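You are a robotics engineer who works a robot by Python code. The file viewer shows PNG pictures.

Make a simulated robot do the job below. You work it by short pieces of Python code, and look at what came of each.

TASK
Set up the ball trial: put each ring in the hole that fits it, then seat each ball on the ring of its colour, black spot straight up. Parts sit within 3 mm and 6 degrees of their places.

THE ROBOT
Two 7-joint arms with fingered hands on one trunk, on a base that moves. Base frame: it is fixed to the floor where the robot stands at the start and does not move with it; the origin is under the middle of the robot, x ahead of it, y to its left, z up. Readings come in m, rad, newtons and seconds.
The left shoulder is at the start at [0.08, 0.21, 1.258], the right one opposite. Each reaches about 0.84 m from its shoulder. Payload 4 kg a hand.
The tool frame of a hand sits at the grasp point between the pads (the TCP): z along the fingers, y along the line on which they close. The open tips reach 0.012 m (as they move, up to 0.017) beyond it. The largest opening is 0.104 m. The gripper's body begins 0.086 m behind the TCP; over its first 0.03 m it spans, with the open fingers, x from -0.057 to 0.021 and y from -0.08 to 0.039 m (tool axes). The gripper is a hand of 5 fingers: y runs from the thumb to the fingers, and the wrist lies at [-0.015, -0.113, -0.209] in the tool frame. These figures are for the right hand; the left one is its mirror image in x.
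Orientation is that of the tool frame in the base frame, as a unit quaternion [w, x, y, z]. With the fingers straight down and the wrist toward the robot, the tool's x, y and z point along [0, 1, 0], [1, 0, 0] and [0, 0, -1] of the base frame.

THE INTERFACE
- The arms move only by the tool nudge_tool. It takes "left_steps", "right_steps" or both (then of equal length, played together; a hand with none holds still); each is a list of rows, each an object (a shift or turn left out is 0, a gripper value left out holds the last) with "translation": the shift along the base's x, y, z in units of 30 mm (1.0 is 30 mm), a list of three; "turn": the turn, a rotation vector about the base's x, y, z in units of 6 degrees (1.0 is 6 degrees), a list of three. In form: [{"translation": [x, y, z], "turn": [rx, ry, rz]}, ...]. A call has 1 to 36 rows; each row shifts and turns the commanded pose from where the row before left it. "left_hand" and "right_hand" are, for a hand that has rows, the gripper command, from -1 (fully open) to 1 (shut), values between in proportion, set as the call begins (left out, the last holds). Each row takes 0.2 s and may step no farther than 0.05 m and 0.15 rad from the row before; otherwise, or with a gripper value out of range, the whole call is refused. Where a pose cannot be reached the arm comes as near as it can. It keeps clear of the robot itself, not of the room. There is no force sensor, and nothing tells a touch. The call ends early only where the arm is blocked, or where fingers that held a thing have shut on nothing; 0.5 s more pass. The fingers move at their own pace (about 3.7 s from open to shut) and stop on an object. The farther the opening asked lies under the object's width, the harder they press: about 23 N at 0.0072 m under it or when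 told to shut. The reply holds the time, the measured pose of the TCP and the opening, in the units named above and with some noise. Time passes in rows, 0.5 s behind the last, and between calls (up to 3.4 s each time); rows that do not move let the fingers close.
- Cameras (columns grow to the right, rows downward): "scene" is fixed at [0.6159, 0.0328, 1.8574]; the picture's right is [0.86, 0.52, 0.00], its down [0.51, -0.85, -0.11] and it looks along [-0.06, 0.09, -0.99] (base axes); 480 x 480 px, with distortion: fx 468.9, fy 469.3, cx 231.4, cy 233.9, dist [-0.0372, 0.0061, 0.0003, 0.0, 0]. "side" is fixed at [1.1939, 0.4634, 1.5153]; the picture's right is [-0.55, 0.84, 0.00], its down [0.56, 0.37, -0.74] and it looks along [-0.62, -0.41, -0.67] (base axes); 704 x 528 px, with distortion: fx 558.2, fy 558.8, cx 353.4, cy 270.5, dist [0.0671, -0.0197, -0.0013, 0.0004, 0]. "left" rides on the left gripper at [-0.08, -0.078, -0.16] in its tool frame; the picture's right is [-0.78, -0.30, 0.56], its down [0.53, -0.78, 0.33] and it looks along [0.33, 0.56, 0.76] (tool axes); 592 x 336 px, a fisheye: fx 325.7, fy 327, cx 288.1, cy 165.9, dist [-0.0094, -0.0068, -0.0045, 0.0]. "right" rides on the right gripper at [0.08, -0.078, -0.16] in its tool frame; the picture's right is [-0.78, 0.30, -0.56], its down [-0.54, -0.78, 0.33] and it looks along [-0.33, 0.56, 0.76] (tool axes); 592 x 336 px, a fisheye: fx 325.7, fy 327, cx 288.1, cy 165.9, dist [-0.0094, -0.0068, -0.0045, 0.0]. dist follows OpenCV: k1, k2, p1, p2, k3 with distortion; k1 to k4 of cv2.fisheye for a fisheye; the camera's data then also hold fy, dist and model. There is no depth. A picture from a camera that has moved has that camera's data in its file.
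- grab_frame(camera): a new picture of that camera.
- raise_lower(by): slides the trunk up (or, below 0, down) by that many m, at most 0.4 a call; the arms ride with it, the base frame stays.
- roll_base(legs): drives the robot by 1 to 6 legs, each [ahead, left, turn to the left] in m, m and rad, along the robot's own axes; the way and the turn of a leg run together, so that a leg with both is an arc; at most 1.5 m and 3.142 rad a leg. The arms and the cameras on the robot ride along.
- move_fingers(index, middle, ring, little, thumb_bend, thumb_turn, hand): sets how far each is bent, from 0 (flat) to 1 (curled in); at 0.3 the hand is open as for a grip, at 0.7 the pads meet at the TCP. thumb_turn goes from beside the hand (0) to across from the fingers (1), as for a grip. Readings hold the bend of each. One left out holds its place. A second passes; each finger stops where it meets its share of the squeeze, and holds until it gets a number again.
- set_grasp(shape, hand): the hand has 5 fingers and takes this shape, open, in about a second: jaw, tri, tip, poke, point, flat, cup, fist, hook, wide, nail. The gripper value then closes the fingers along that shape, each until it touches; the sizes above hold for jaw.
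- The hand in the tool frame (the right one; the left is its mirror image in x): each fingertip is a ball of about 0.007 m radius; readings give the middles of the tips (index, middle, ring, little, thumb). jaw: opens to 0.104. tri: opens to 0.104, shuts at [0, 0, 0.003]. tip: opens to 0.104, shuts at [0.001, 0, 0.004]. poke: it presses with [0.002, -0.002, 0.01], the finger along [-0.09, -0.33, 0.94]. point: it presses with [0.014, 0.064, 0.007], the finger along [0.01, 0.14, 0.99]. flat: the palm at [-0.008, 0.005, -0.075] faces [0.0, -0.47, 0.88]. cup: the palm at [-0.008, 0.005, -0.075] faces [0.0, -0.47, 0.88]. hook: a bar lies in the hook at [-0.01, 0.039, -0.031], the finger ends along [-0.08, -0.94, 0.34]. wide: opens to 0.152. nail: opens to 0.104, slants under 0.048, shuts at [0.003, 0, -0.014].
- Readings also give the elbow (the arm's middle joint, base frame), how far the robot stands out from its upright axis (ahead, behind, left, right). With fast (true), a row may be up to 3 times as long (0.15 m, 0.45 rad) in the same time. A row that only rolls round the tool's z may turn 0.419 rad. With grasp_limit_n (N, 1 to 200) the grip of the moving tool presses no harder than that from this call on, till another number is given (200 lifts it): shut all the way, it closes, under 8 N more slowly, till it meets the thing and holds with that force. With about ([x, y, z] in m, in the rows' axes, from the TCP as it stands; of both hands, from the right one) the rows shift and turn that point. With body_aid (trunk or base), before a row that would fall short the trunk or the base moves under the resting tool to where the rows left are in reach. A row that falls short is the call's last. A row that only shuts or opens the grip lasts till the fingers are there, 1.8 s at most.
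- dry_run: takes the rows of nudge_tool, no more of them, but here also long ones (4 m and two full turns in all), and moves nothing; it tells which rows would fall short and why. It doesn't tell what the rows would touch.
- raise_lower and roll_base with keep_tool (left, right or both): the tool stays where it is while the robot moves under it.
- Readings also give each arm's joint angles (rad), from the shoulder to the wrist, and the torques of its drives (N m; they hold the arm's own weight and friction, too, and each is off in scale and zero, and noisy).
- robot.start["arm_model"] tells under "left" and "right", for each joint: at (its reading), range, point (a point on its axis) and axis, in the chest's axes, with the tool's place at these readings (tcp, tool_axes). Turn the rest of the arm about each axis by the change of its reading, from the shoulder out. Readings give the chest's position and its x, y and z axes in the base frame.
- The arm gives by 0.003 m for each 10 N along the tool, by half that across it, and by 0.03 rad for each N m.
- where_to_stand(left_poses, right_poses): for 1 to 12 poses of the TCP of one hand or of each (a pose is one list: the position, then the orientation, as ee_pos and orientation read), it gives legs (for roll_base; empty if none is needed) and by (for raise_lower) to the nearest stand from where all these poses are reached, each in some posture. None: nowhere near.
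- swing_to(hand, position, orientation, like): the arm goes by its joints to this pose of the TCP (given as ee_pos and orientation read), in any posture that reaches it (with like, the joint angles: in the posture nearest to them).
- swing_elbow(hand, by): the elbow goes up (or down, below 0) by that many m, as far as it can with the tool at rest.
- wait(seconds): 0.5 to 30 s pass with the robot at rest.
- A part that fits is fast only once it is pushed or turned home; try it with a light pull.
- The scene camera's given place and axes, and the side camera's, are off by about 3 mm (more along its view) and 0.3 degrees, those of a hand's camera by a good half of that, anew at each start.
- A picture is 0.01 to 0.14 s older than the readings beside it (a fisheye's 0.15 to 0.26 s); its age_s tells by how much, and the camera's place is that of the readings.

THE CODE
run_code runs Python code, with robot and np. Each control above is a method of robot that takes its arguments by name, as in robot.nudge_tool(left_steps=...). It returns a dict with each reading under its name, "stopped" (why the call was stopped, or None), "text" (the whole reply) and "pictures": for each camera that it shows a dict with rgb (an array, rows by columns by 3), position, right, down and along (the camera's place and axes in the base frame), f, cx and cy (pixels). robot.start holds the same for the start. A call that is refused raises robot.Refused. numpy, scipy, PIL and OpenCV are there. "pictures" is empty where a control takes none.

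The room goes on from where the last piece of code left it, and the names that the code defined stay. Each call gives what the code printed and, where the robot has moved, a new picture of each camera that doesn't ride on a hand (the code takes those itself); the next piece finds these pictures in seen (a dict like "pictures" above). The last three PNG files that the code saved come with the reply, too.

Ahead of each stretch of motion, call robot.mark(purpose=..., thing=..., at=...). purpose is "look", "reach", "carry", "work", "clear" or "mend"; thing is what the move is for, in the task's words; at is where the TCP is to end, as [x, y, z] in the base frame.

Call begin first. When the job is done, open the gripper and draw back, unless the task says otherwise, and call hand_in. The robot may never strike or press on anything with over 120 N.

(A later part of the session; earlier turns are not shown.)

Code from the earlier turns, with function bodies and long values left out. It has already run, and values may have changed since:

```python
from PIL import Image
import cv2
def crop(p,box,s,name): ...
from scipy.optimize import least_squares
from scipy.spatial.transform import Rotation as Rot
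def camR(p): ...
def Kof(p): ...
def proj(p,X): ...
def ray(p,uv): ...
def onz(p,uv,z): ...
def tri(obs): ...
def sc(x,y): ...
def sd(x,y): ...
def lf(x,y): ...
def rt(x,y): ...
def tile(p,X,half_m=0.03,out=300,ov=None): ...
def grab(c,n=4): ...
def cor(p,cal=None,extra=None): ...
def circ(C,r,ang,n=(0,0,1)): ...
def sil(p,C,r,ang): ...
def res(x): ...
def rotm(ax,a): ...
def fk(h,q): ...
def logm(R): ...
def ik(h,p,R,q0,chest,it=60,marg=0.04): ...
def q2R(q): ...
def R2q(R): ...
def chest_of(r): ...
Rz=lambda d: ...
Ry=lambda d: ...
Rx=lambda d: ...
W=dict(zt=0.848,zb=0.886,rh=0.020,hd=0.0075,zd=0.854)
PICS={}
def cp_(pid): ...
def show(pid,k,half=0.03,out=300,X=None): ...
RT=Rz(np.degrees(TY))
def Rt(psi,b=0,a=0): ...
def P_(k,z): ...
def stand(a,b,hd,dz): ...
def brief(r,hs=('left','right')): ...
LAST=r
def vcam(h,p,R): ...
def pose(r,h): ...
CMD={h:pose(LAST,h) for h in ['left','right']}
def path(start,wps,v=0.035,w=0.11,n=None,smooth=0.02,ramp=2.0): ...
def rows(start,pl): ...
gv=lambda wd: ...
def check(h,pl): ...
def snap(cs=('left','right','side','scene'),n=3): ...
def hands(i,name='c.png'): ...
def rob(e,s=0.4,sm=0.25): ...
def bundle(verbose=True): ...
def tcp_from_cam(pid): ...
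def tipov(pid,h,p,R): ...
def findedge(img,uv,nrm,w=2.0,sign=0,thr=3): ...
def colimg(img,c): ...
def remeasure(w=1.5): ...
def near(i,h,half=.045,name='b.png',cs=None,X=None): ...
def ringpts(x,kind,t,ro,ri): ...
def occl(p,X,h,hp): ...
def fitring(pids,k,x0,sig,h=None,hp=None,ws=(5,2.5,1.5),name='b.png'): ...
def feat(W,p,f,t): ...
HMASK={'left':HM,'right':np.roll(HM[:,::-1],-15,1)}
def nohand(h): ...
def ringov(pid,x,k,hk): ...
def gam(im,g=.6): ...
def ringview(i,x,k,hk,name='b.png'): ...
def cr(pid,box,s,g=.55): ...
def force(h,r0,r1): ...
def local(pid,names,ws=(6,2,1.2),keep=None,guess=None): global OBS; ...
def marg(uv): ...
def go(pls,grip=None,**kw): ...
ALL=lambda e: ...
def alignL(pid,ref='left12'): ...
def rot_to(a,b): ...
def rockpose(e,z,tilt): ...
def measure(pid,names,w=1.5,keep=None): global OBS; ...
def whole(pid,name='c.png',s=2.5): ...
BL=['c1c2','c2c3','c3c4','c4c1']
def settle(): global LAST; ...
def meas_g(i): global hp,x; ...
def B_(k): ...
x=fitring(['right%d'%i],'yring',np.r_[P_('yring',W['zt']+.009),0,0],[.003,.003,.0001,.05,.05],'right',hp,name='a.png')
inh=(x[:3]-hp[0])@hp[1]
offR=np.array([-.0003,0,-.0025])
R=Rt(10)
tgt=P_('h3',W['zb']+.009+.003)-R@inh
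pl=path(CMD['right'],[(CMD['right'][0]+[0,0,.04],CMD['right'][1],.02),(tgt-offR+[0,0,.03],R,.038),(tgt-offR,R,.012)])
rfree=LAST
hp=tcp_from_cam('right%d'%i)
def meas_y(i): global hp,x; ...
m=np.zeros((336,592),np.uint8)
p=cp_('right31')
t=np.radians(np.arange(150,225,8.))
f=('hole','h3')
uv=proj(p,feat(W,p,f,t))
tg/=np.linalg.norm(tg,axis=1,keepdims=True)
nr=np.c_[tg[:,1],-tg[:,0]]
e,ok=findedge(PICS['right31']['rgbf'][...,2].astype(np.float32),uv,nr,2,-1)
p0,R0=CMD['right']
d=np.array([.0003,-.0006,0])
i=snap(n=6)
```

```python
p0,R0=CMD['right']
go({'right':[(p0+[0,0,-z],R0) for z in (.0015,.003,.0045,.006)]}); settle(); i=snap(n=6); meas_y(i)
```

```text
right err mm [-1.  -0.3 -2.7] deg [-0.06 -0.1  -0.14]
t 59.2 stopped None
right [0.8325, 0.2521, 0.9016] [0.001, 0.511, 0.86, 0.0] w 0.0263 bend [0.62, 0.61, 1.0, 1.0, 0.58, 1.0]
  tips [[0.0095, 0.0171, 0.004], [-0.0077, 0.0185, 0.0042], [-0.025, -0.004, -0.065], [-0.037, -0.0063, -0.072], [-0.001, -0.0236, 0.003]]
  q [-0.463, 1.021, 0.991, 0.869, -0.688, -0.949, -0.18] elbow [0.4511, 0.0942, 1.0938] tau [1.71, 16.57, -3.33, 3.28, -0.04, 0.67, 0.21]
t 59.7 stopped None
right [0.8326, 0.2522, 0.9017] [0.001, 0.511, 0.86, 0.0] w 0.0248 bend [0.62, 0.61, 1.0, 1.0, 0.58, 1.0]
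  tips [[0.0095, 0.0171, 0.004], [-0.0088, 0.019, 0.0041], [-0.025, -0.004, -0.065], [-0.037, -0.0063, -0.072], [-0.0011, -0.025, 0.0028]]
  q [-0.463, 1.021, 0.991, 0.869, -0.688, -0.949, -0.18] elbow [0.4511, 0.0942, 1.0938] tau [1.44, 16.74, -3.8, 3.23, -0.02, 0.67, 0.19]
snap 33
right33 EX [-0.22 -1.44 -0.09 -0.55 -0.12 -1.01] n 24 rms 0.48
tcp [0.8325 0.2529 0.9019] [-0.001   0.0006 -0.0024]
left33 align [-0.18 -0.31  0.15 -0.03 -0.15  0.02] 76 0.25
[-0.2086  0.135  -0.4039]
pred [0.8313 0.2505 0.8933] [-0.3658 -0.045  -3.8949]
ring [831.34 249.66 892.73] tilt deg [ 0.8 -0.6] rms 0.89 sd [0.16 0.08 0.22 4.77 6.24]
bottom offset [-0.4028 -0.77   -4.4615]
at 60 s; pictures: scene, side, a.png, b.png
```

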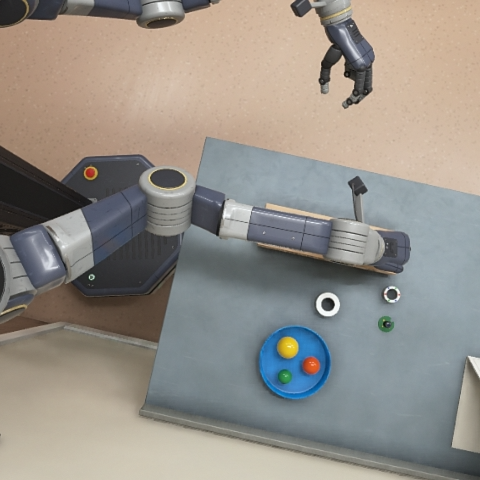

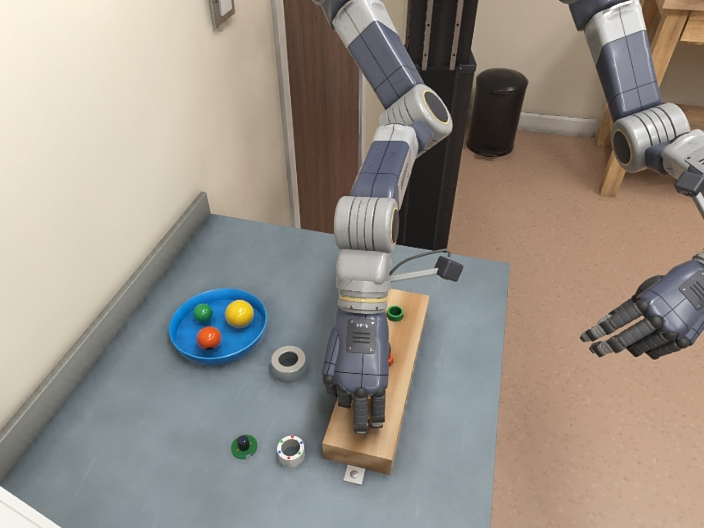

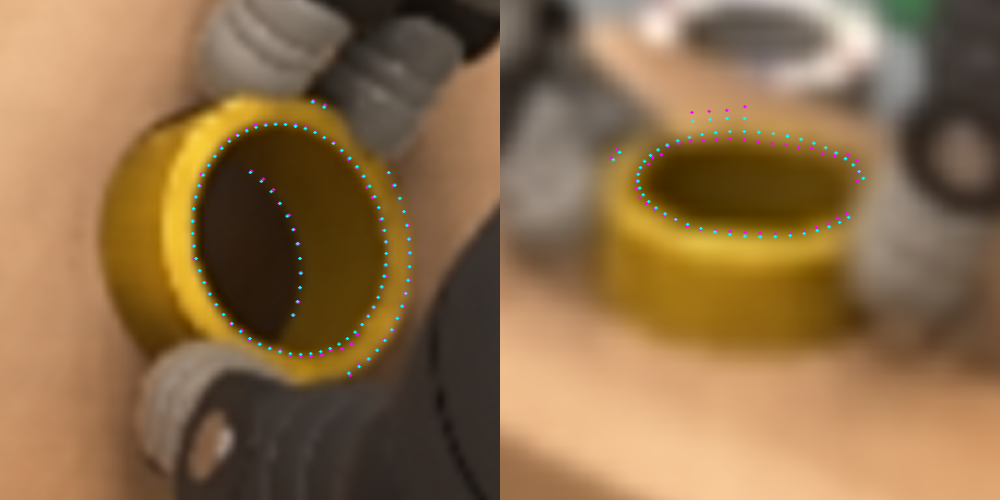

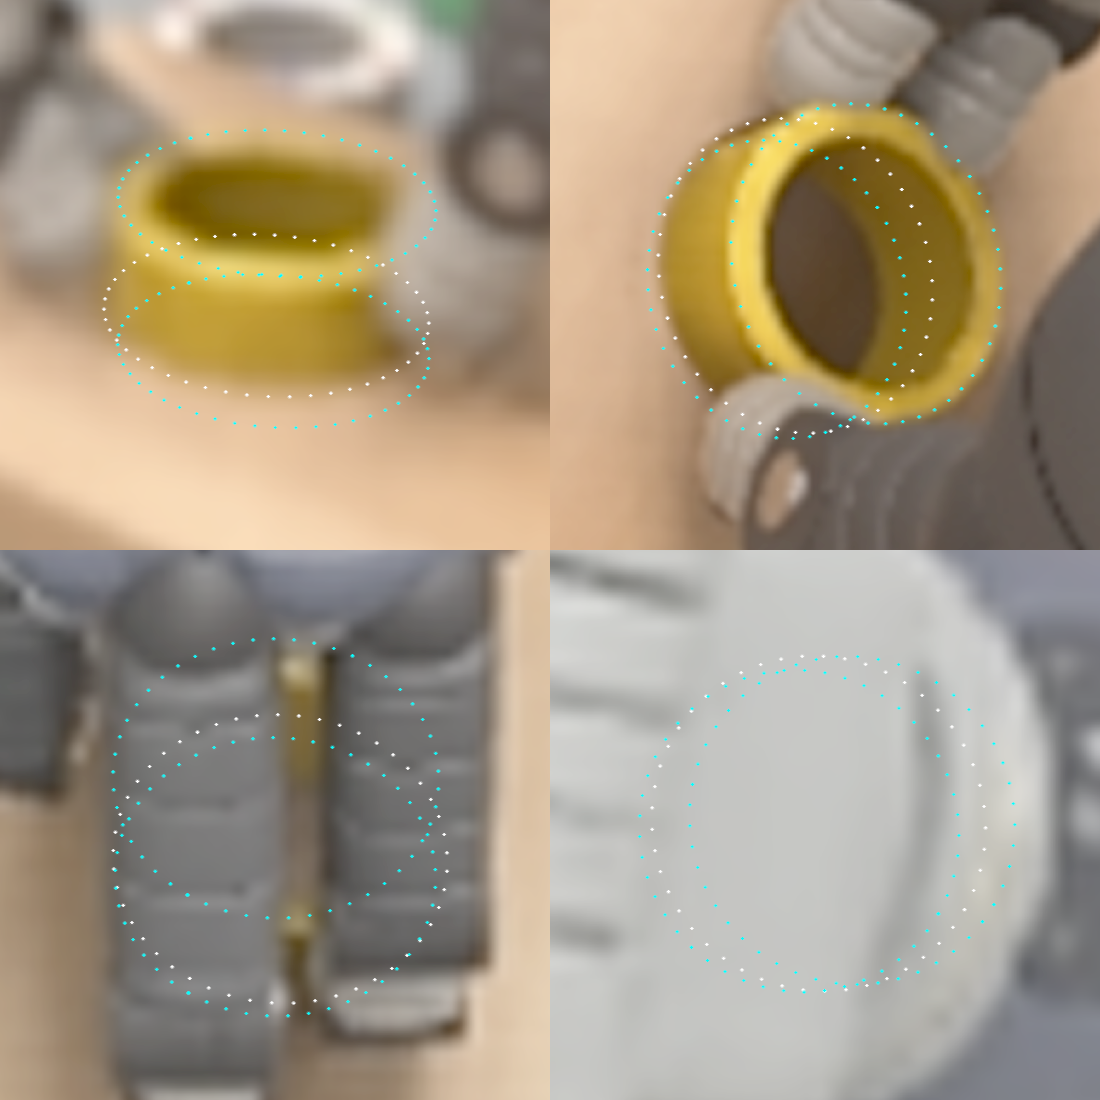

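```python
robot.mark(purpose='clear',thing='yellow ring',at=(CMD['right'][0]+offR).tolist())
go({'right':[CMD['right']]},{'right':gv(.050)})
i=snap(n=20); alignL('left%d'%i); local('right%d'%i,BL); hp=tcp_from_cam('right%d'%i)
xY=fitring(['right%d'%i,'left%d'%i],'yring',np.r_[P_('h3',W['zb']+.001),0,0],[.001,.001,.003,.05,.05],'right',hp,name='a.png')
local('right28',BL+['h3']); alignL('left29')
xG=fitring(['right28','left29','side29','scene29'],'gring',np.r_[P_('h1',W['zb']+.001),0,0],[.001,.001,.003,.05,.05],name='a.png')
xR=fitring(['left10','left29','side29','scene29'],'Rring',np.r_[P_('h2',W['zb']+.001),0,0],[.001,.001,.003,.05,.05],name='a.png')
print(P_('h1',W['zb']),P_('h2',W['zb']),P_('h3',W['zb']))
def balltile(pid,C,r,half=None,out=400,extra=[],g=.7):
    p=cp_(pid); return gam(tile(p,C,half or r*1.4,out,[(proj(p,sil(p,C,r,np.linspace(0,6.283,36))),(255,255,255))]+extra),g)
Image.fromarray(np.vstack([np.hstack([balltile(c+str(i),B_(k),W[k+'r']) for k in ['gball','rball','yball']]) for c in ['scene','side','left']])).save('b.png')
# dish rim
W.update(Dx=.811,Dy=-.036,Dz=.875,Dr=.074)
def rimfit():
    x=np.array([W['Dx'],W['Dy'],W['Dz'],W['Dr']])
    for w in (4,2.5,1.5):
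        E=[]
        for pid in ['scene0','side0','right0','right29']:
            p=cp_(pid); v=p['position']-x[:3]; t=np.arctan2(v[1],v[0])+np.pi+np.linspace(-1.6,1.6,30); uv=proj(p,circ(x[:3],x[3],t)); tg=proj(p,circ(x[:3],x[3],t+1e-3))-uv; tg/=np.linalg.norm(tg,axis=1,keepdims=True); nr=np.c_[tg[:,1],-tg[:,0]]
            im=PICS[pid]['rgbf'].astype(np.float32); e,ok=findedge(im[...,2]-im[...,0],uv,nr,w,1); E.append((p,t[ok],e[ok],nr[ok]))
        x=least_squares(lambda x: np.concatenate([((proj(p,circ(x[:3],x[3],t))-e)*nr).sum(1) for p,t,e,nr in E]),x,x_scale=.001,loss='soft_l1').x
    return x
DISH=rimfit(); print('dish',DISH,DISH[:3]@RT,[(k,(B_(k)@RT).round(4),round(W[k+'z']-W[k+'r'],4)) for k in ['gball','rball','yball']],B_('G')@RT,B_('Q')@RT)
for k in 'xyzr': W.pop('D'+k)
```

```text
right err mm [-0.9 -0.3 -2.5] deg [-0.06 -0.1  -0.14]
t 61.3 stopped None
right [0.8326, 0.2521, 0.9018] [0.001, 0.511, 0.86, 0.0] w 0.0501 bend [0.5, 0.5, 0.95, 0.97, 0.52, 1.0]
  tips [[0.0086, 0.0322, 0.0045], [-0.0078, 0.0327, 0.0041], [-0.0249, -0.007, -0.0555], [-0.0373, -0.0072, -0.0634], [0.0004, -0.0335, 0.0032]]
  q [-0.463, 1.021, 0.991, 0.869, -0.688, -0.949, -0.18] elbow [0.4511, 0.0942, 1.0938] tau [1.4, 16.97, -3.6, 2.9, 0.03, 0.66, 0.24]
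snap 34
left34 align [-0.04 -0.29  0.24 -0.19 -0.07 -0.03] 76 0.23
right34 EX [-0.14 -1.49 -0.09 -0.81 -0.03 -0.54] n 24 rms 0.49
ring [831.28 249.89 890.36] tilt deg [0.1 0.4] rms 0.87 sd [0.14 0.08 0.19 4.32 6.04]
right28 EX [-1.09 -0.78 -0.07  0.83 -0.2  -1.54] n 126 rms 0.53
left29 align [ 0.15 -0.34  0.19 -0.02 -0.11  0.18] 110 0.23
ring [661.27 192.78 889.61] tilt deg [-0.2 -0.1] rms 0.66 sd [0.07 0.07 0.09 5.14 7.51]
ring [747.12 221.6  889.51] tilt deg [ 0.7 -0.3] rms 0.68 sd [0.06 0.06 0.07 5.54 5.52]
[0.6613 0.1929 0.8882] [0.7464 0.2217 0.8882] [0.8316 0.2505 0.8882]
dish [ 0.8115 -0.0354  0.8746  0.0741] [ 0.7573 -0.2937  0.8746] [('gball', array([ 0.7428, -0.328 ,  0.8706]), 0.8561), ('rball', array([ 0.7916, -0.2938,  0.8744]), 0.8572), ('yball', array([ 0.7363, -0.2682,  0.8772]), 0.8552)] [ 0.8008 -0.1642  0.8756] [ 0.9305 -0.1151  0.8692]
at 61 s; pictures: scene, side, a.png, b.png
```

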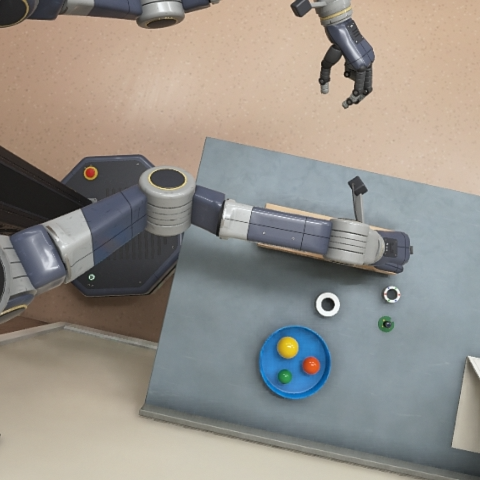

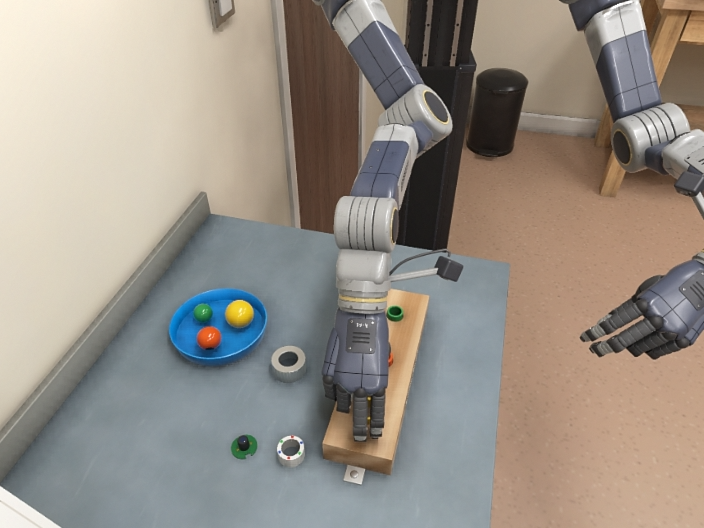

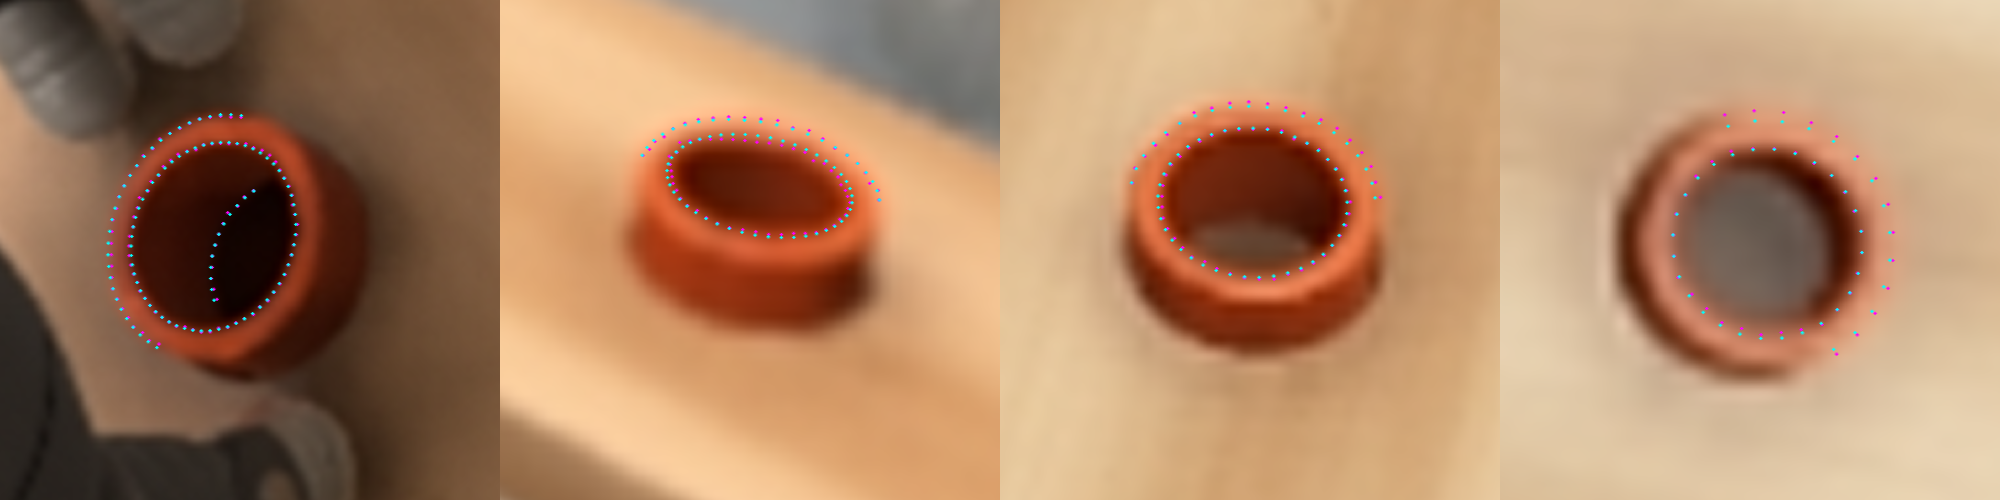

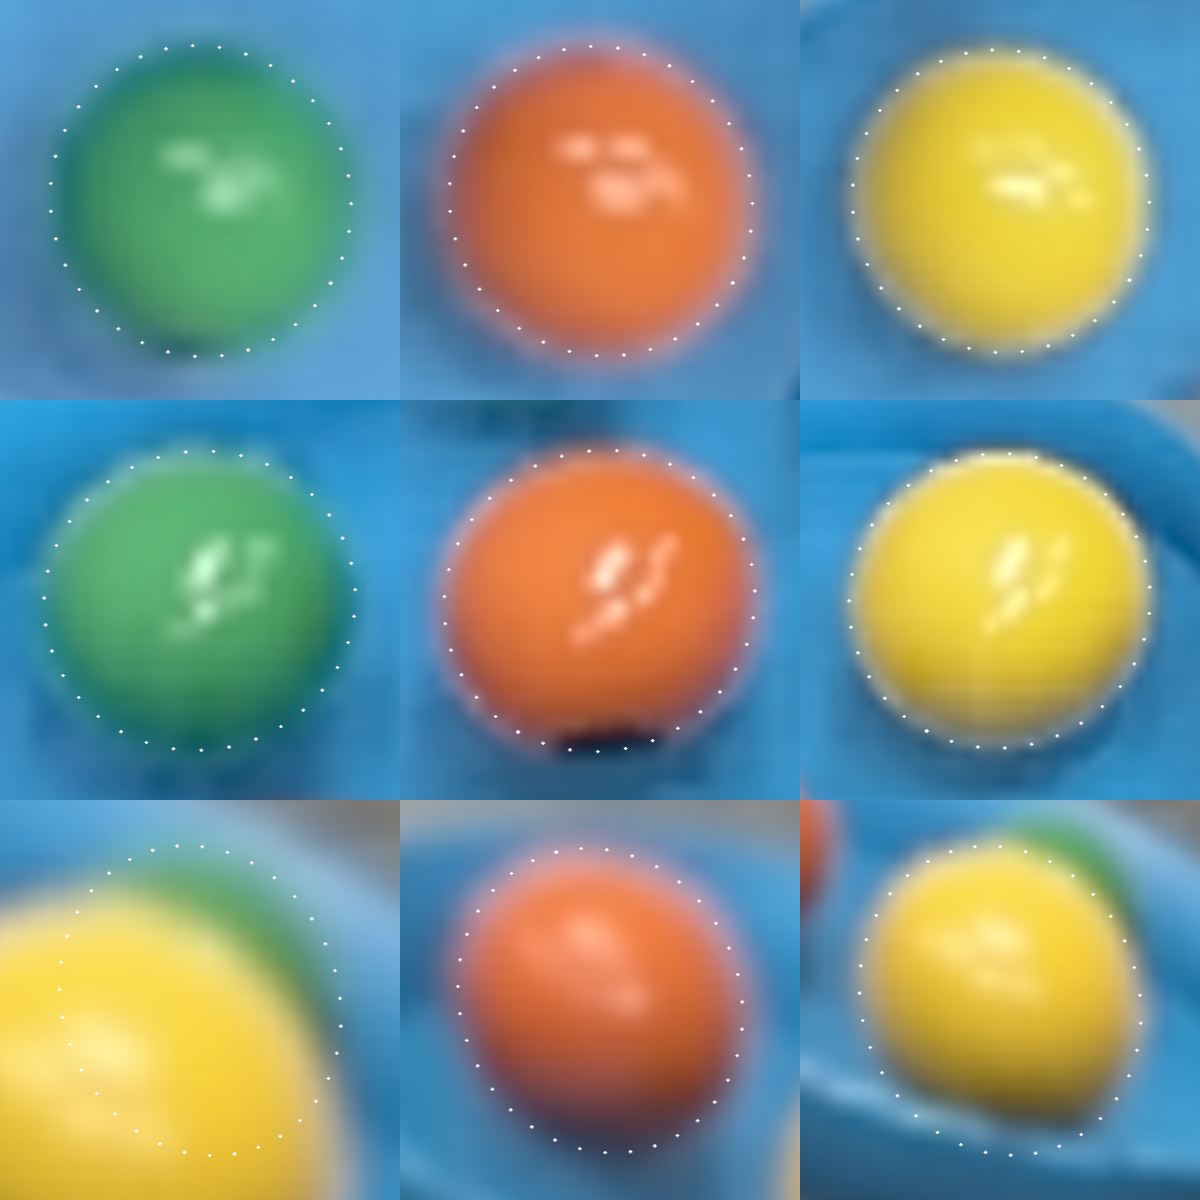

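```python
hp28=tcp_from_cam('right28')
c_=hp28[0]+hp28[1]@[0,-.01,-.05]
def gridtile(pid,X,half,out=800):
    p=cp_(pid); uv=proj(p,X)[0]; d=np.linalg.norm(np.array(X)-p['position']); h=half/d*p['f']; s=out/(2*h)
    return gam(tile(p,X,half,out),.6),(lambda x,y:(p,((x-out/2)/s+uv[0],(y-out/2)/s+uv[1])))
t1,fL=gridtile('left28',c_,.08); t2,fS=gridtile('side28',c_,.08); t3,fR=gridtile('right28',c_,.08); t4,fC=gridtile('scene28',c_,.08)
Image.fromarray(np.vstack([np.hstack([t1,t2]),np.hstack([t3,t4])])).save('a.png')
# where can the yellow spot be?
th,az=np.meshgrid(np.radians(np.arange(60,181,10)),np.radians(np.arange(-180,180,15)),indexing='ij'); S_=np.stack([np.sin(th)*np.cos(az),np.sin(th)*np.sin(az),np.cos(th)],-1)
ok=np.ones(th.shape,bool)
for pid,lim in [('scene0',90),('side0',90),('right30',88),('left12',70),('right0',88),('left0',85),('left11',85)]:
    v=cp_(pid)['position']-B_('yball'); v/=np.linalg.norm(v); ok&=S_@v<np.cos(np.radians(lim))
print('    ',np.arange(-180,180,15))
for t,r in zip(np.arange(60,181,10),ok): print(t,''.join('#' if q else '.' for q in r))
```

```text
[-180 -165 -150 -135 -120 -105  -90  -75  -60  -45  -30  -15    0   15   30   45   60   75   90  105  120  135  150  165]
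60 ........................
70 ........................
80 ........................
90 .......###..............
100 ......####..............
110 ......#####.............
120 .....#######............
130 ....##########..........
140 ...###################..
150 ########################
160 ########################
170 ########################
180 ########################
at 61 s; pictures: a.png
```

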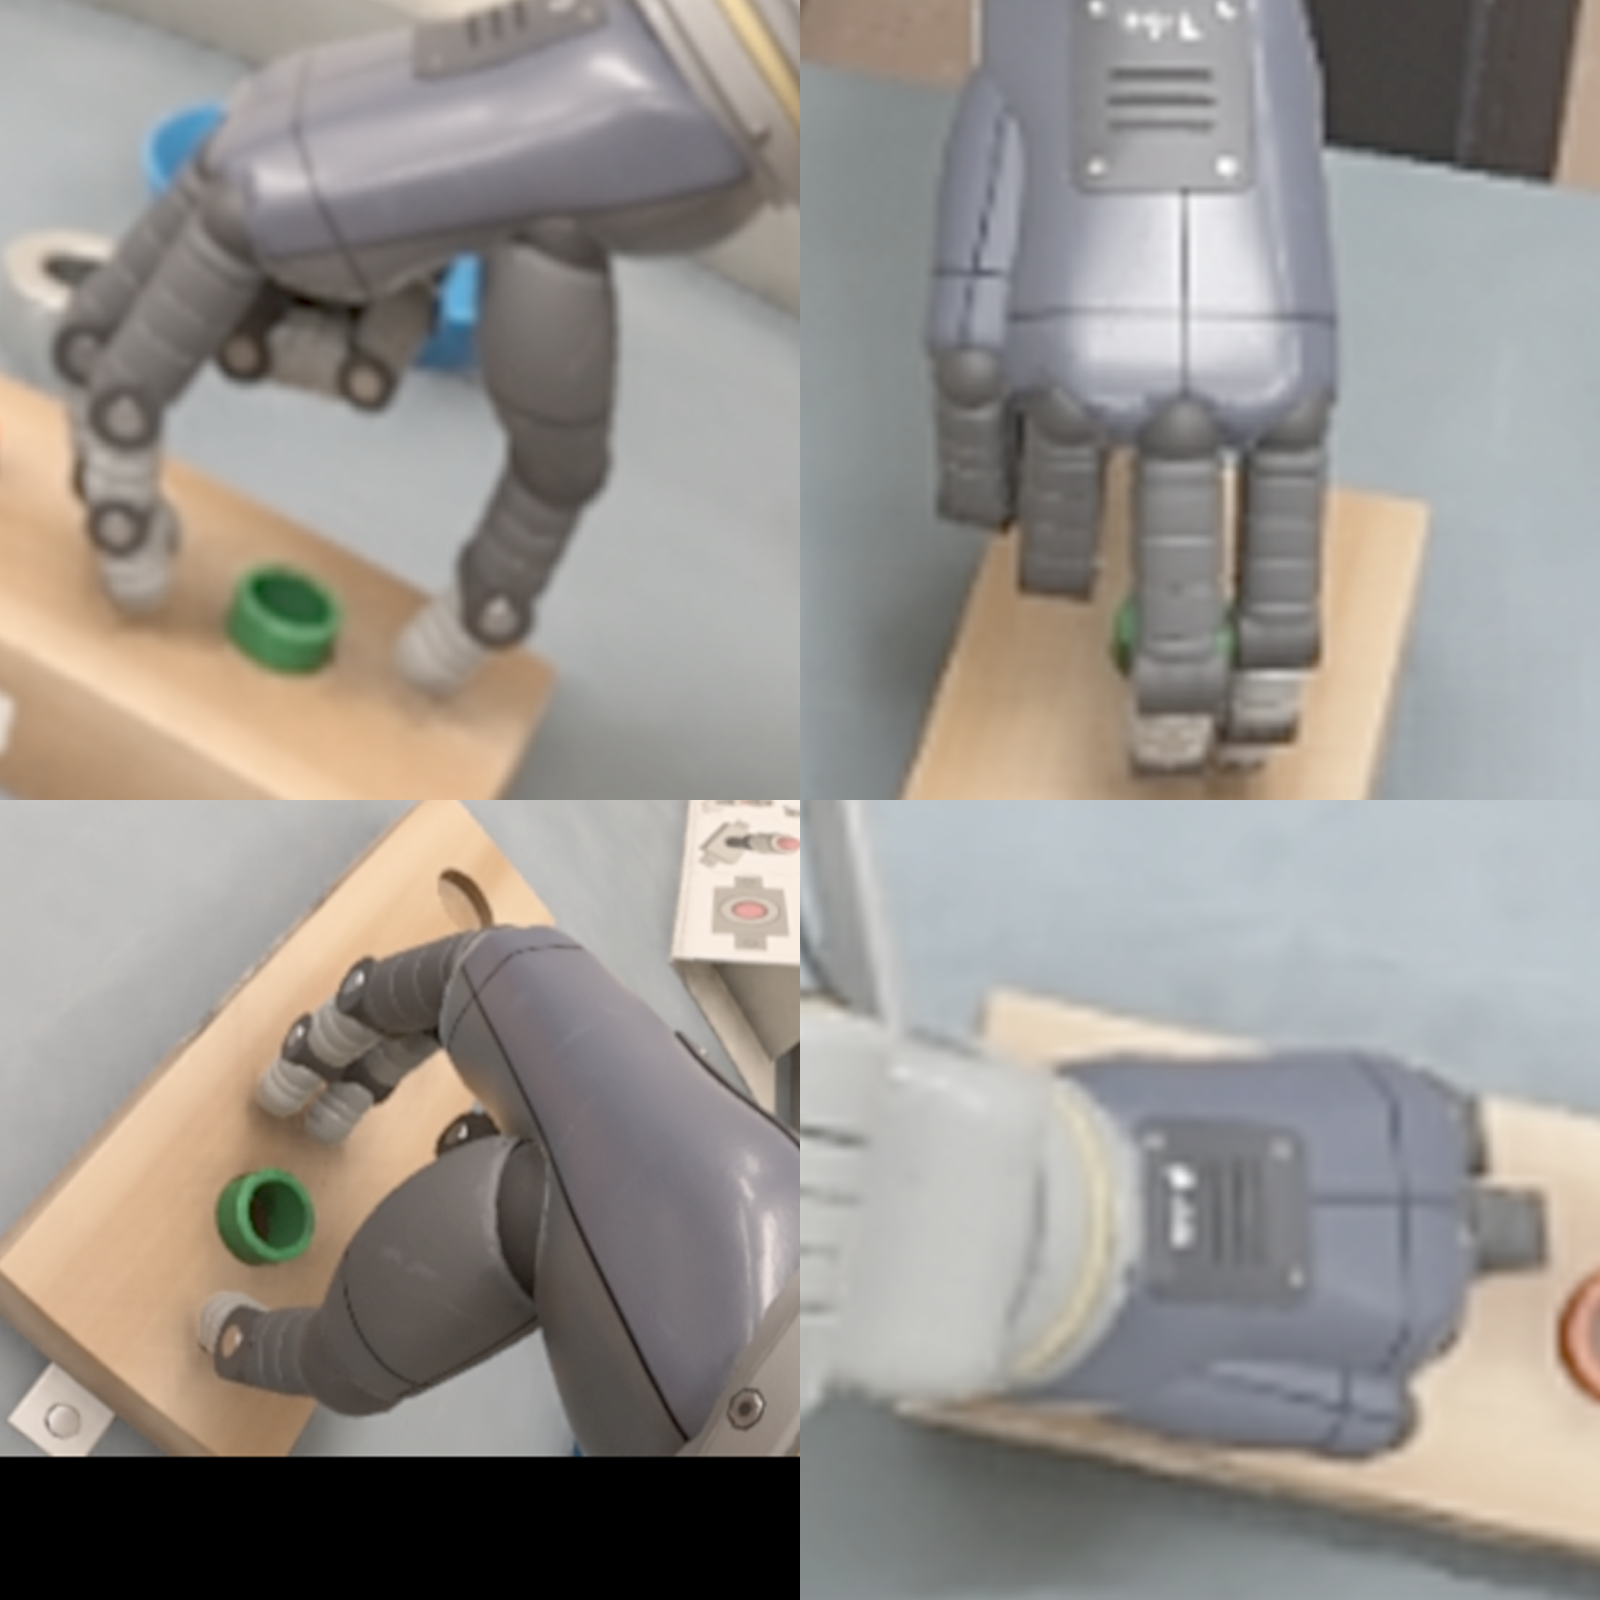

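```python
def tt(*o):
    X,e=tri(list(o)); return ((X-hp28[0])@hp28[1]).round(4)
def onx(o,xv):
    p,uv=o; d=ray(p,uv)[0]@hp28[1]; c=(p['position']-hp28[0])@hp28[1]; return (c+d*(xv-c[0])/d[0]).round(4)
print('iPIP',tt(fL(127,413),fR(356,185)),'iDIP',tt(fL(118,526),fR(298,240)),'tIP',tt(fL(497,615),fR(230,541)),'rDIP',tt(fL(366,382),fR(460,337)))
print('iMCP',tt(fL(225,215),fS(500,415)),'mPIP',onx(fL(85,352),0.0),'rPIP',onx(fL(243,352),-.018),'tMCP',onx(fL(555,455),0),'tCMC',onx(fL(545,235),0))
print('lMCP',tt(fS(170,375),fC(590,612)),'lPIP',tt(fS(172,495),fL(270,300)), 'rPIP',tt(fS(258,560),fL(235,340)))
print('cam',tt((cp_('side28'),(464,184)),(cp_('scene28'),(247,163))),'wrist',tt((cp_('side28'),(392,147)),(cp_('scene28'),(239,220))))
```

```text
iPIP [ 0.0182  0.0412 -0.0375] iDIP [ 0.0157  0.0378 -0.0112] tIP [ 0.0093 -0.0423 -0.0189] rDIP [-0.0002  0.0004 -0.0565]
iMCP [ 0.0141  0.0309 -0.0816] mPIP [ 0.      0.0533 -0.0371] rPIP [-0.018   0.0225 -0.0386] tMCP [ 0.     -0.0432 -0.0513] tCMC [ 0.     -0.0282 -0.0923]
lMCP [-0.0473  0.0202 -0.0828] lPIP [-0.0444  0.0164 -0.0425] rPIP [-0.0286  0.0238 -0.0363]
cam [ 0.0924 -0.0854 -0.171 ] wrist [-0.0132 -0.1041 -0.2189]
at 61 s; pictures: none, as the robot has not moved
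```

```python
def handmodel(w):
    d=w/2-.025
    ch_={'index':[(.013,.030,-.078,.011),(.011,.042+.35*d,-.037,.0095),(.0095,.038+.75*d,-.012,.0085),(.009,.032+d,.004,.0075)],
    'middle':[(-.008,.034,-.08,.011),(-.008,.049+.35*d,-.037,.0095),(-.008,.041+.75*d,-.012,.0085),(-.0087,.032+d,.004,.0075)],
    'ring':[(-.029,.028,-.08,.011),(-.0286,.023,-.037,.01),(-.026,0,-.043,.009),(-.025,-.007,-.056,.0075)],
    'little':[(-.047,.02,-.082,.011),(-.0444,.016,-.044,.0095),(-.04,-.002,-.049,.008),(-.036,-.008,-.063,.007)],
    'thumb':[(0,-.028,-.092,.014),(0,-.043-.4*d,-.051,.012),(.001,-.043-.8*d,-.019,.01),(0,-.033-d,.003,.008)],
    'palm1':[(.008,.022,-.086,.016),(0,-.05,-.125,.02)],'palm2':[(-.043,.012,-.088,.015),(-.034,-.05,-.125,.02)],
    'wrist':[(-.015,-.06,-.138,.038),(-.015,-.085,-.172,.042),(-.015,-.113,-.209,.06)],
    'bracket':[(.02,-.085,-.17,.012),(.08,-.085,-.17,.012)],'cam':[(.091,-.085,-.171,.028),(.092,-.085,-.171,.028)]}
    P=[];N=[]
    for k,c in ch_.items():
        c=np.array(c)
        for a,b in zip(c[:-1],c[1:]):
            for s in np.linspace(0,1,6): P.append(a+s*(b-a)); N.append(k)
    return np.array(P),N
BR={'g':.015,'r':.0185,'y':.022}; BALL={k:B_(k+'ball') for k in 'gry'}
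RING={'g':(xG[:2],.012,.009),'r':(xR[:2],.0144,.0111),'y':(xY[:2],.017,.0134)}; ZR=W['zb']+.0102
SEAT={k:np.r_[RING[k][0],ZR+np.sqrt(BR[k]**2-RING[k][2]**2)] for k in 'gry'}; print(SEAT)
def cyl(X,c,r,zt):
    a=np.hypot(X[:,0]-c[0],X[:,1]-c[1])-r; b=X[:,2]-zt; return np.hypot(np.maximum(a,0),np.maximum(b,0))+np.minimum(np.maximum(a,b),0)
def env(X,skip=''):
    T=X@RT; D={'table':np.hypot(np.maximum(X[:,2]-W['zt'],0),np.hypot(np.maximum(T[:,1]-.14,0),np.maximum(.47-T[:,0],0)))+np.minimum(X[:,2]-W['zt'],0)*(T[:,1]<.14),'wall':T[:,1]+.458,'lip':np.hypot(np.maximum(T[:,1]+.442,0),np.maximum(X[:,2]-.9,0))}
    c1=P_('c1',0)@RT; c3=P_('c3',0)@RT; q=np.stack([np.maximum(c1[0]-T[:,0],T[:,0]-c3[0]),np.maximum(T[:,1]-c1[1],c3[1]-T[:,1]),X[:,2]-W['zb']],1); D['board']=np.linalg.norm(np.maximum(q,0),axis=1)+np.minimum(q.max(1),0)
    rr=np.hypot(X[:,0]-DISH[0],X[:,1]-DISH[1]); D['rim']=np.hypot(rr-(.0725-.25*np.maximum(.8735-X[:,2],0)),np.maximum(X[:,2]-.8735,0))-.0015; D['floor']=cyl(X,DISH,.068,.8555)
    D['G']=cyl(X,B_('G'),.025,.876); D['Q']=cyl(X,B_('Q'),.018,.87); D['pcb']=cyl(X,(.941,.13),.018,.87); D['card']=np.hypot(np.maximum(1.07-T[:,0],0),np.maximum(T[:,1]+.17,0))
    for k in 'gry':
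        D['ring'+k]=cyl(X,RING[k][0],RING[k][1],ZR)
        if k not in skip: D['ball'+k]=np.linalg.norm(X-BALL[k],axis=1)-BR[k]
    return D
def clear(p,R,w,skip='',n=1):
    P,N=handmodel(w); X=p+P[:,:3]@R.T; o=[]
    for k,d in env(X,skip).items():
        d=d-P[:,3]; j=d.argmin(); o.append((round(float(d[j])*1000,1),N[j],k))
    o.sort(); return o[0] if n==1 else o[:n]
BT=np.array([0,-.001,.002])
def reach(p,R,q0=None):
    q,n,pts=ik('right',p,R,q0 or LAST['right_joint angles'],chest_of(LAST),it=120); return round(n,4),q.round(2).tolist(),(pts[3]@RT).round(2).tolist()
print('yellow grasp')
for psi in (10,20,30):
    for b in (15,25,35):
        for a in (0,):
            R=Rt(psi,b,a); p=BALL['y']-R@BT; print(psi,b,a,clear(p,R,.056,'y',3),reach(p,R))
print('yellow place')
for psi in (10,30):
    for b in (-45,-55,-65):
        R=Rt(psi,b); p=SEAT['y']-R@BT; print(psi,b,clear(p,R,.04,'y',3),reach(p,R))
print('red grasp')
for psi in (-30,-40,-50):
    for b in (-15,-25,-35):
        R=Rt(psi,b); p=BALL['r']-R@BT; print(psi,b,clear(p,R,.048,'yr',3),reach(p,R))
print('red place')
for psi in (0,):
    for b in (45,55,65):
        R=Rt(psi,b); p=SEAT['r']-R@BT; print(psi,b,clear(p,R,.033,'yr',3),reach(p,R))
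print('green grasp')
for psi in (-10,5):
    for b in (10,15,20):
        R=Rt(psi,b); p=BALL['g']-R@BT; print(psi,b,clear(p,R,.042,'ygr',3),reach(p,R))
print('green place')
for psi in (0,20):
    for b in (-55,-65,-72):
        R=Rt(psi,b); p=SEAT['g']-R@BT; print(psi,b,clear(p,R,.026,'ygr',3),reach(p,R))
```

```text
{'g': array([0.6613, 0.1928, 0.9104]), 'r': array([0.7471, 0.2216, 0.9132]), 'y': array([0.8313, 0.2499, 0.9158])}
yellow grasp
10 15 0 [(0.8, 'middle', 'ballr'), (4.4, 'thumb', 'rim'), (10.0, 'middle', 'floor')] (np.float64(0.0), [-0.22, 0.73, 1.3, 1.47, -0.04, -1.5, -0.91], [0.45, -0.13, 1.03])
10 25 0 [(-1.6, 'middle', 'ballr'), (4.3, 'thumb', 'rim'), (8.7, 'middle', 'floor')] (np.float64(0.0001), [-0.09, 0.78, 1.32, 1.37, 0.02, -1.6, -0.91], [0.47, -0.15, 1.04])
10 35 0 [(-21.0, 'wrist', 'wall'), (-4.7, 'middle', 'ballr'), (1.5, 'little', 'ballg')] (np.float64(0.0), [0.03, 0.81, 1.34, 1.24, 0.06, -1.68, -0.89], [0.48, -0.17, 1.05])
20 15 0 [(7.3, 'middle', 'ballr'), (7.4, 'thumb', 'rim'), (10.0, 'middle', 'floor')] (np.float64(0.0001), [-0.12, 0.77, 1.25, 1.38, -0.04, -1.59, -1.06], [0.46, -0.14, 1.04])
20 25 0 [(-5.1, 'wrist', 'wall'), (3.9, 'ring', 'ballr'), (7.5, 'thumb', 'rim')] (np.float64(0.0), [0.01, 0.82, 1.26, 1.25, -0.02, -1.68, -1.04], [0.48, -0.16, 1.05])
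20 35 0 [(-33.8, 'wrist', 'wall'), (-1.8, 'ring', 'ballr'), (6.0, 'little', 'ballg')] (np.float64(0.0), [0.14, 0.86, 1.27, 1.09, 0.0, -1.74, -1.0], [0.5, -0.19, 1.06])
30 15 0 [(8.4, 'ring', 'ballr'), (10.0, 'middle', 'floor'), (10.9, 'thumb', 'rim')] (np.float64(0.0002), [-0.03, 0.81, 1.19, 1.28, -0.05, -1.68, -1.19], [0.48, -0.16, 1.05])
30 25 0 [(-15.2, 'wrist', 'wall'), (0.8, 'ring', 'ballr'), (8.7, 'middle', 'floor')] (np.float64(0.0), [0.1, 0.86, 1.19, 1.11, -0.05, -1.75, -1.15], [0.5, -0.18, 1.06])
30 35 0 [(-41.7, 'wrist', 'wall'), (-6.7, 'ring', 'ballr'), (7.5, 'middle', 'floor')] (np.float64(0.0), [0.23, 0.91, 1.2, 0.92, -0.05, -1.79, -1.1], [0.51, -0.21, 1.07])
yellow place
10 -45 [(7.5, 'index', 'ringy'), (12.4, 'index', 'board'), (37.2, 'thumb', 'ringr')] (np.float64(0.0001), [-0.47, 1.11, 0.62, 0.35, -1.54, -1.09, 0.42], [0.47, -0.05, 1.11])
10 -55 [(6.8, 'index', 'ringy'), (11.6, 'index', 'board'), (35.3, 'thumb', 'ringr')] (np.float64(0.0042), [-0.42, 1.18, 0.53, 0.07, -1.7, -1.17, 0.58], [0.49, -0.06, 1.13])
10 -65 [(6.4, 'index', 'ringy'), (11.1, 'index', 'board'), (26.3, 'cam', 'table')] (np.float64(0.0192), [-0.45, 1.14, 0.5, 0.07, -1.8, -1.22, 0.57], [0.48, -0.05, 1.12])
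30 -45 [(7.5, 'index', 'ringy'), (12.4, 'index', 'board'), (36.4, 'thumb', 'ringr')] (np.float64(0.0002), [-0.59, 0.87, 0.67, 0.84, -1.16, -0.83, -0.17], [0.42, -0.06, 1.05])
30 -55 [(6.8, 'index', 'ringy'), (11.6, 'index', 'board'), (33.5, 'thumb', 'ringr')] (np.float64(0.0), [-0.59, 0.84, 0.58, 0.76, -1.39, -0.84, 0.01], [0.41, -0.07, 1.05])
30 -65 [(6.4, 'index', 'ringy'), (11.1, 'index', 'board'), (25.7, 'cam', 'table')] (np.float64(0.0002), [-0.57, 0.84, 0.5, 0.64, -1.61, -0.88, 0.18], [0.42, -0.07, 1.04])
red grasp
-30 -15 [(-5.5, 'index', 'rim'), (7.1, 'index', 'floor'), (10.7, 'index', 'table')] (np.float64(0.0001), [-0.39, 0.8, 1.07, 1.22, -1.05, -1.07, 0.19], [0.44, -0.1, 1.04])
-30 -25 [(-6.5, 'index', 'rim'), (5.8, 'index', 'floor'), (9.4, 'index', 'table')] (np.float64(0.0001), [-0.36, 0.81, 0.98, 1.09, -1.25, -1.12, 0.3], [0.44, -0.1, 1.04])
-30 -35 [(-7.6, 'index', 'rim'), (4.6, 'index', 'floor'), (8.2, 'index', 'table')] (np.float64(0.0), [-0.33, 0.83, 0.89, 0.93, -1.42, -1.19, 0.4], [0.45, -0.1, 1.05])
-40 -15 [(-4.7, 'index', 'rim'), (7.1, 'index', 'floor'), (10.7, 'index', 'table')] (np.float64(0.0001), [-0.36, 0.85, 1.05, 1.13, -1.21, -1.13, 0.43], [0.45, -0.09, 1.05])
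-40 -25 [(-5.6, 'index', 'rim'), (5.8, 'index', 'floor'), (9.4, 'index', 'table')] (np.float64(0.0), [-0.31, 0.88, 0.97, 0.96, -1.38, -1.21, 0.51], [0.46, -0.1, 1.06])
-40 -35 [(-7.1, 'index', 'rim'), (4.6, 'index', 'floor'), (8.2, 'index', 'table')] (np.float64(0.0), [-0.25, 0.93, 0.88, 0.75, -1.52, -1.3, 0.6], [0.48, -0.11, 1.07])
-50 -15 [(-3.5, 'index', 'rim'), (7.1, 'index', 'floor'), (10.7, 'index', 'table')] (np.float64(0.0), [-0.32, 0.9, 1.04, 1.02, -1.33, -1.2, 0.65], [0.46, -0.09, 1.06])
-50 -25 [(-4.5, 'index', 'rim'), (5.8, 'index', 'floor'), (9.4, 'index', 'table')] (np.float64(0.0), [-0.25, 0.95, 0.96, 0.81, -1.48, -1.31, 0.72], [0.48, -0.11, 1.08])
-50 -35 [(-6.0, 'index', 'rim'), (4.6, 'index', 'floor'), (8.2, 'index', 'table')] (np.float64(0.0002), [-0.15, 1.03, 0.88, 0.54, -1.6, -1.42, 0.8], [0.5, -0.12, 1.09])
red place
0 45 [(5.3, 'middle', 'ringr'), (9.9, 'middle', 'board'), (34.3, 'middle', 'ringy')] (np.float64(0.0), [-0.65, 0.85, 1.49, 1.37, 0.1, -1.23, -0.39], [0.4, -0.04, 1.06])
0 55 [(4.7, 'middle', 'ringr'), (9.2, 'middle', 'board'), (33.3, 'middle', 'ringy')] (np.float64(0.0), [-0.59, 0.85, 1.56, 1.3, 0.26, -1.29, -0.45], [0.41, -0.05, 1.06])
0 65 [(4.3, 'middle', 'ringr'), (5.9, 'ring', 'board'), (22.0, 'little', 'G')] (np.float64(0.0001), [-0.53, 0.84, 1.63, 1.21, 0.39, -1.34, -0.49], [0.43, -0.06, 1.06])
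green grasp
-10 10 [(4.1, 'middle', 'floor'), (7.3, 'thumb', 'rim'), (7.7, 'middle', 'table')] (np.float64(0.0001), [-0.24, 0.69, 1.32, 1.52, -0.14, -1.28, -0.67], [0.44, -0.13, 1.03])
-10 15 [(3.4, 'middle', 'floor'), (6.6, 'thumb', 'rim'), (7.0, 'middle', 'table')] (np.float64(0.0002), [-0.18, 0.71, 1.34, 1.49, -0.08, -1.33, -0.69], [0.45, -0.13, 1.03])
-10 20 [(2.7, 'middle', 'floor'), (4.5, 'wrist', 'wall'), (5.8, 'thumb', 'rim')] (np.float64(0.0), [-0.13, 0.73, 1.36, 1.46, -0.03, -1.38, -0.71], [0.45, -0.14, 1.03])
5 10 [(3.0, 'thumb', 'rim'), (4.1, 'middle', 'floor'), (7.7, 'middle', 'table')] (np.float64(0.0002), [-0.09, 0.74, 1.27, 1.43, -0.08, -1.43, -0.94], [0.46, -0.15, 1.03])
5 15 [(-8.6, 'wrist', 'wall'), (2.5, 'thumb', 'rim'), (3.4, 'middle', 'floor')] (np.float64(0.0), [-0.03, 0.76, 1.27, 1.38, -0.05, -1.48, -0.95], [0.47, -0.16, 1.04])
5 20 [(-25.7, 'wrist', 'wall'), (1.9, 'thumb', 'rim'), (2.7, 'middle', 'floor')] (np.float64(0.0), [0.03, 0.79, 1.28, 1.32, -0.02, -1.53, -0.94], [0.48, -0.17, 1.04])
green place
0 -55 [(2.4, 'index', 'ringg'), (6.2, 'index', 'board'), (41.6, 'index', 'ringr')] (np.float64(0.0), [-0.98, 0.77, 0.76, 0.92, -1.6, -1.48, 0.38], [0.33, -0.04, 1.03])
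0 -65 [(2.1, 'index', 'ringg'), (5.7, 'index', 'board'), (26.9, 'cam', 'table')] (np.float64(0.0001), [-0.92, 0.81, 0.7, 0.72, -1.72, -1.56, 0.43], [0.35, -0.04, 1.04])
0 -72 [(1.9, 'index', 'ringg'), (5.5, 'index', 'board'), (6.0, 'cam', 'table')] (np.float64(0.0002), [-0.87, 0.85, 0.66, 0.56, -1.8, -1.62, 0.47], [0.36, -0.04, 1.05])
20 -55 [(2.4, 'index', 'ringg'), (6.2, 'index', 'board'), (42.5, 'index', 'table')] (np.float64(0.0001), [-1.14, 0.54, 0.76, 1.28, -1.39, -1.26, 0.1], [0.29, -0.09, 0.99])
20 -65 [(2.1, 'index', 'ringg'), (5.7, 'index', 'board'), (20.2, 'cam', 'table')] (np.float64(0.0), [-1.12, 0.54, 0.69, 1.14, -1.55, -1.3, 0.17], [0.3, -0.09, 0.99])
20 -72 [(-3.5, 'cam', 'table'), (1.9, 'index', 'ringg'), (5.5, 'index', 'board')] (np.float64(0.0), [-1.09, 0.55, 0.65, 1.04, -1.66, -1.33, 0.21], [0.3, -0.09, 0.99])
at 61 s; pictures: none, as the robot has not moved
```

```python
offR=np.array([-.0003,.0005,-.0025])
def pathclear(pl,w,skip='',start=None):
    pp=[start or CMD['right']]+pl; o=[]
    for (p0,R0),(p1,R1) in zip(pp[:-1],pp[1:]):
        rv=logm(R1@R0.T); o.append(min(clear(p0+s*(p1-p0)+offR,Rot.from_rotvec(rv*s).as_matrix()@R0,w,skip) for s in (.33,.67,1)))
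    print('clear',o)
def check(h,pl,start=None):
    q=LAST[h+'_joint angles']; ch=chest_of(LAST); worst=0; el=[]
    for p,R in pl:
        q,n,pts=ik(h,p,R,q,ch); worst=max(worst,n); el.append(pts[3]@RT)
    el=np.array(el); print(h,len(pl),'rows; ik worst',round(worst,4),'q',np.round(q,2),'elbow min b,z',el[:,1].min().round(3),el[:,2].min().round(3))
    t=robot.dry_run(**{h+'_steps':rows(CMD[h],pl)})['text']; ok=t.startswith('every row is in reach'); print(t.split('\n')[0] if ok else t); return ok
Rg=Rt(22,15); pg=BALL['y']-Rg@BT-offR; app=np.array([0,0,1.])
pl=path(CMD['right'],[(CMD['right'][0]+[0,0,.04],CMD['right'][1],.02),(pg+app*.065,Rg),(pg+app*.04,Rg,.018)])
pathclear(pl+[(pg+app*.02,Rg),(pg,Rg)],.058); assert check('right',pl)
robot.mark(purpose='reach',thing='yellow ball',at=(pg+offR).tolist())
go({'right':pl+[pl[-1]]},{'right':gv(.058)}); i=snap(n=6); alignL('left%d'%i); hands(i)
```

```text
clear [(3.6, 'index', 'board'), (11.1, 'index', 'board'), (21.6, 'thumb', 'ringy'), (30.0, 'index', 'ringy'), (32.8, 'index', 'ringy'), (40.8, 'index', 'ringy'), (50.5, 'index', 'board'), (54.3, 'middle', 'G'), (54.2, 'middle', 'G'), (41.7, 'thumb', 'bally'), (37.2, 'thumb', 'bally'), (26.3, 'wrist', 'wall'), (23.7, 'wrist', 'wall'), (22.6, 'middle', 'bally'), (10.7, 'thumb', 'bally'), (6.0, 'thumb', 'bally')]
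right 14 rows; ik worst 0.0002 q [-0.11  0.87  1.25  1.43 -0.13 -1.71 -1.08] elbow min b,z -0.136 1.061
every row is in reach
right err mm [-0.3 -1.3 -2.2] deg [0.07 0.26 0.07]
t 64.7 stopped None
right [0.7845, -0.0195, 0.9194] [-0.121, 0.413, 0.901, 0.054] w 0.0584 bend [0.47, 0.47, 0.95, 0.96, 0.47, 1.0]
  tips [[0.0089, 0.0358, 0.0042], [-0.0087, 0.036, 0.0041], [-0.0249, -0.007, -0.0555], [-0.0361, -0.0082, -0.0626], [0.0007, -0.0361, 0.0035]]
  q [-0.108, 0.871, 1.26, 1.445, -0.131, -1.717, -1.091] elbow [0.5013, 0.0282, 1.0589] tau [1.16, 12.44, -3.66, 2.65, 0.7, -0.1, 0.24]
snap 35
left35 align [ 0.27 -0.68  0.39  0.33 -0.   -0.03] 104 0.29
at 65 s; pictures: scene, side, c.png
```

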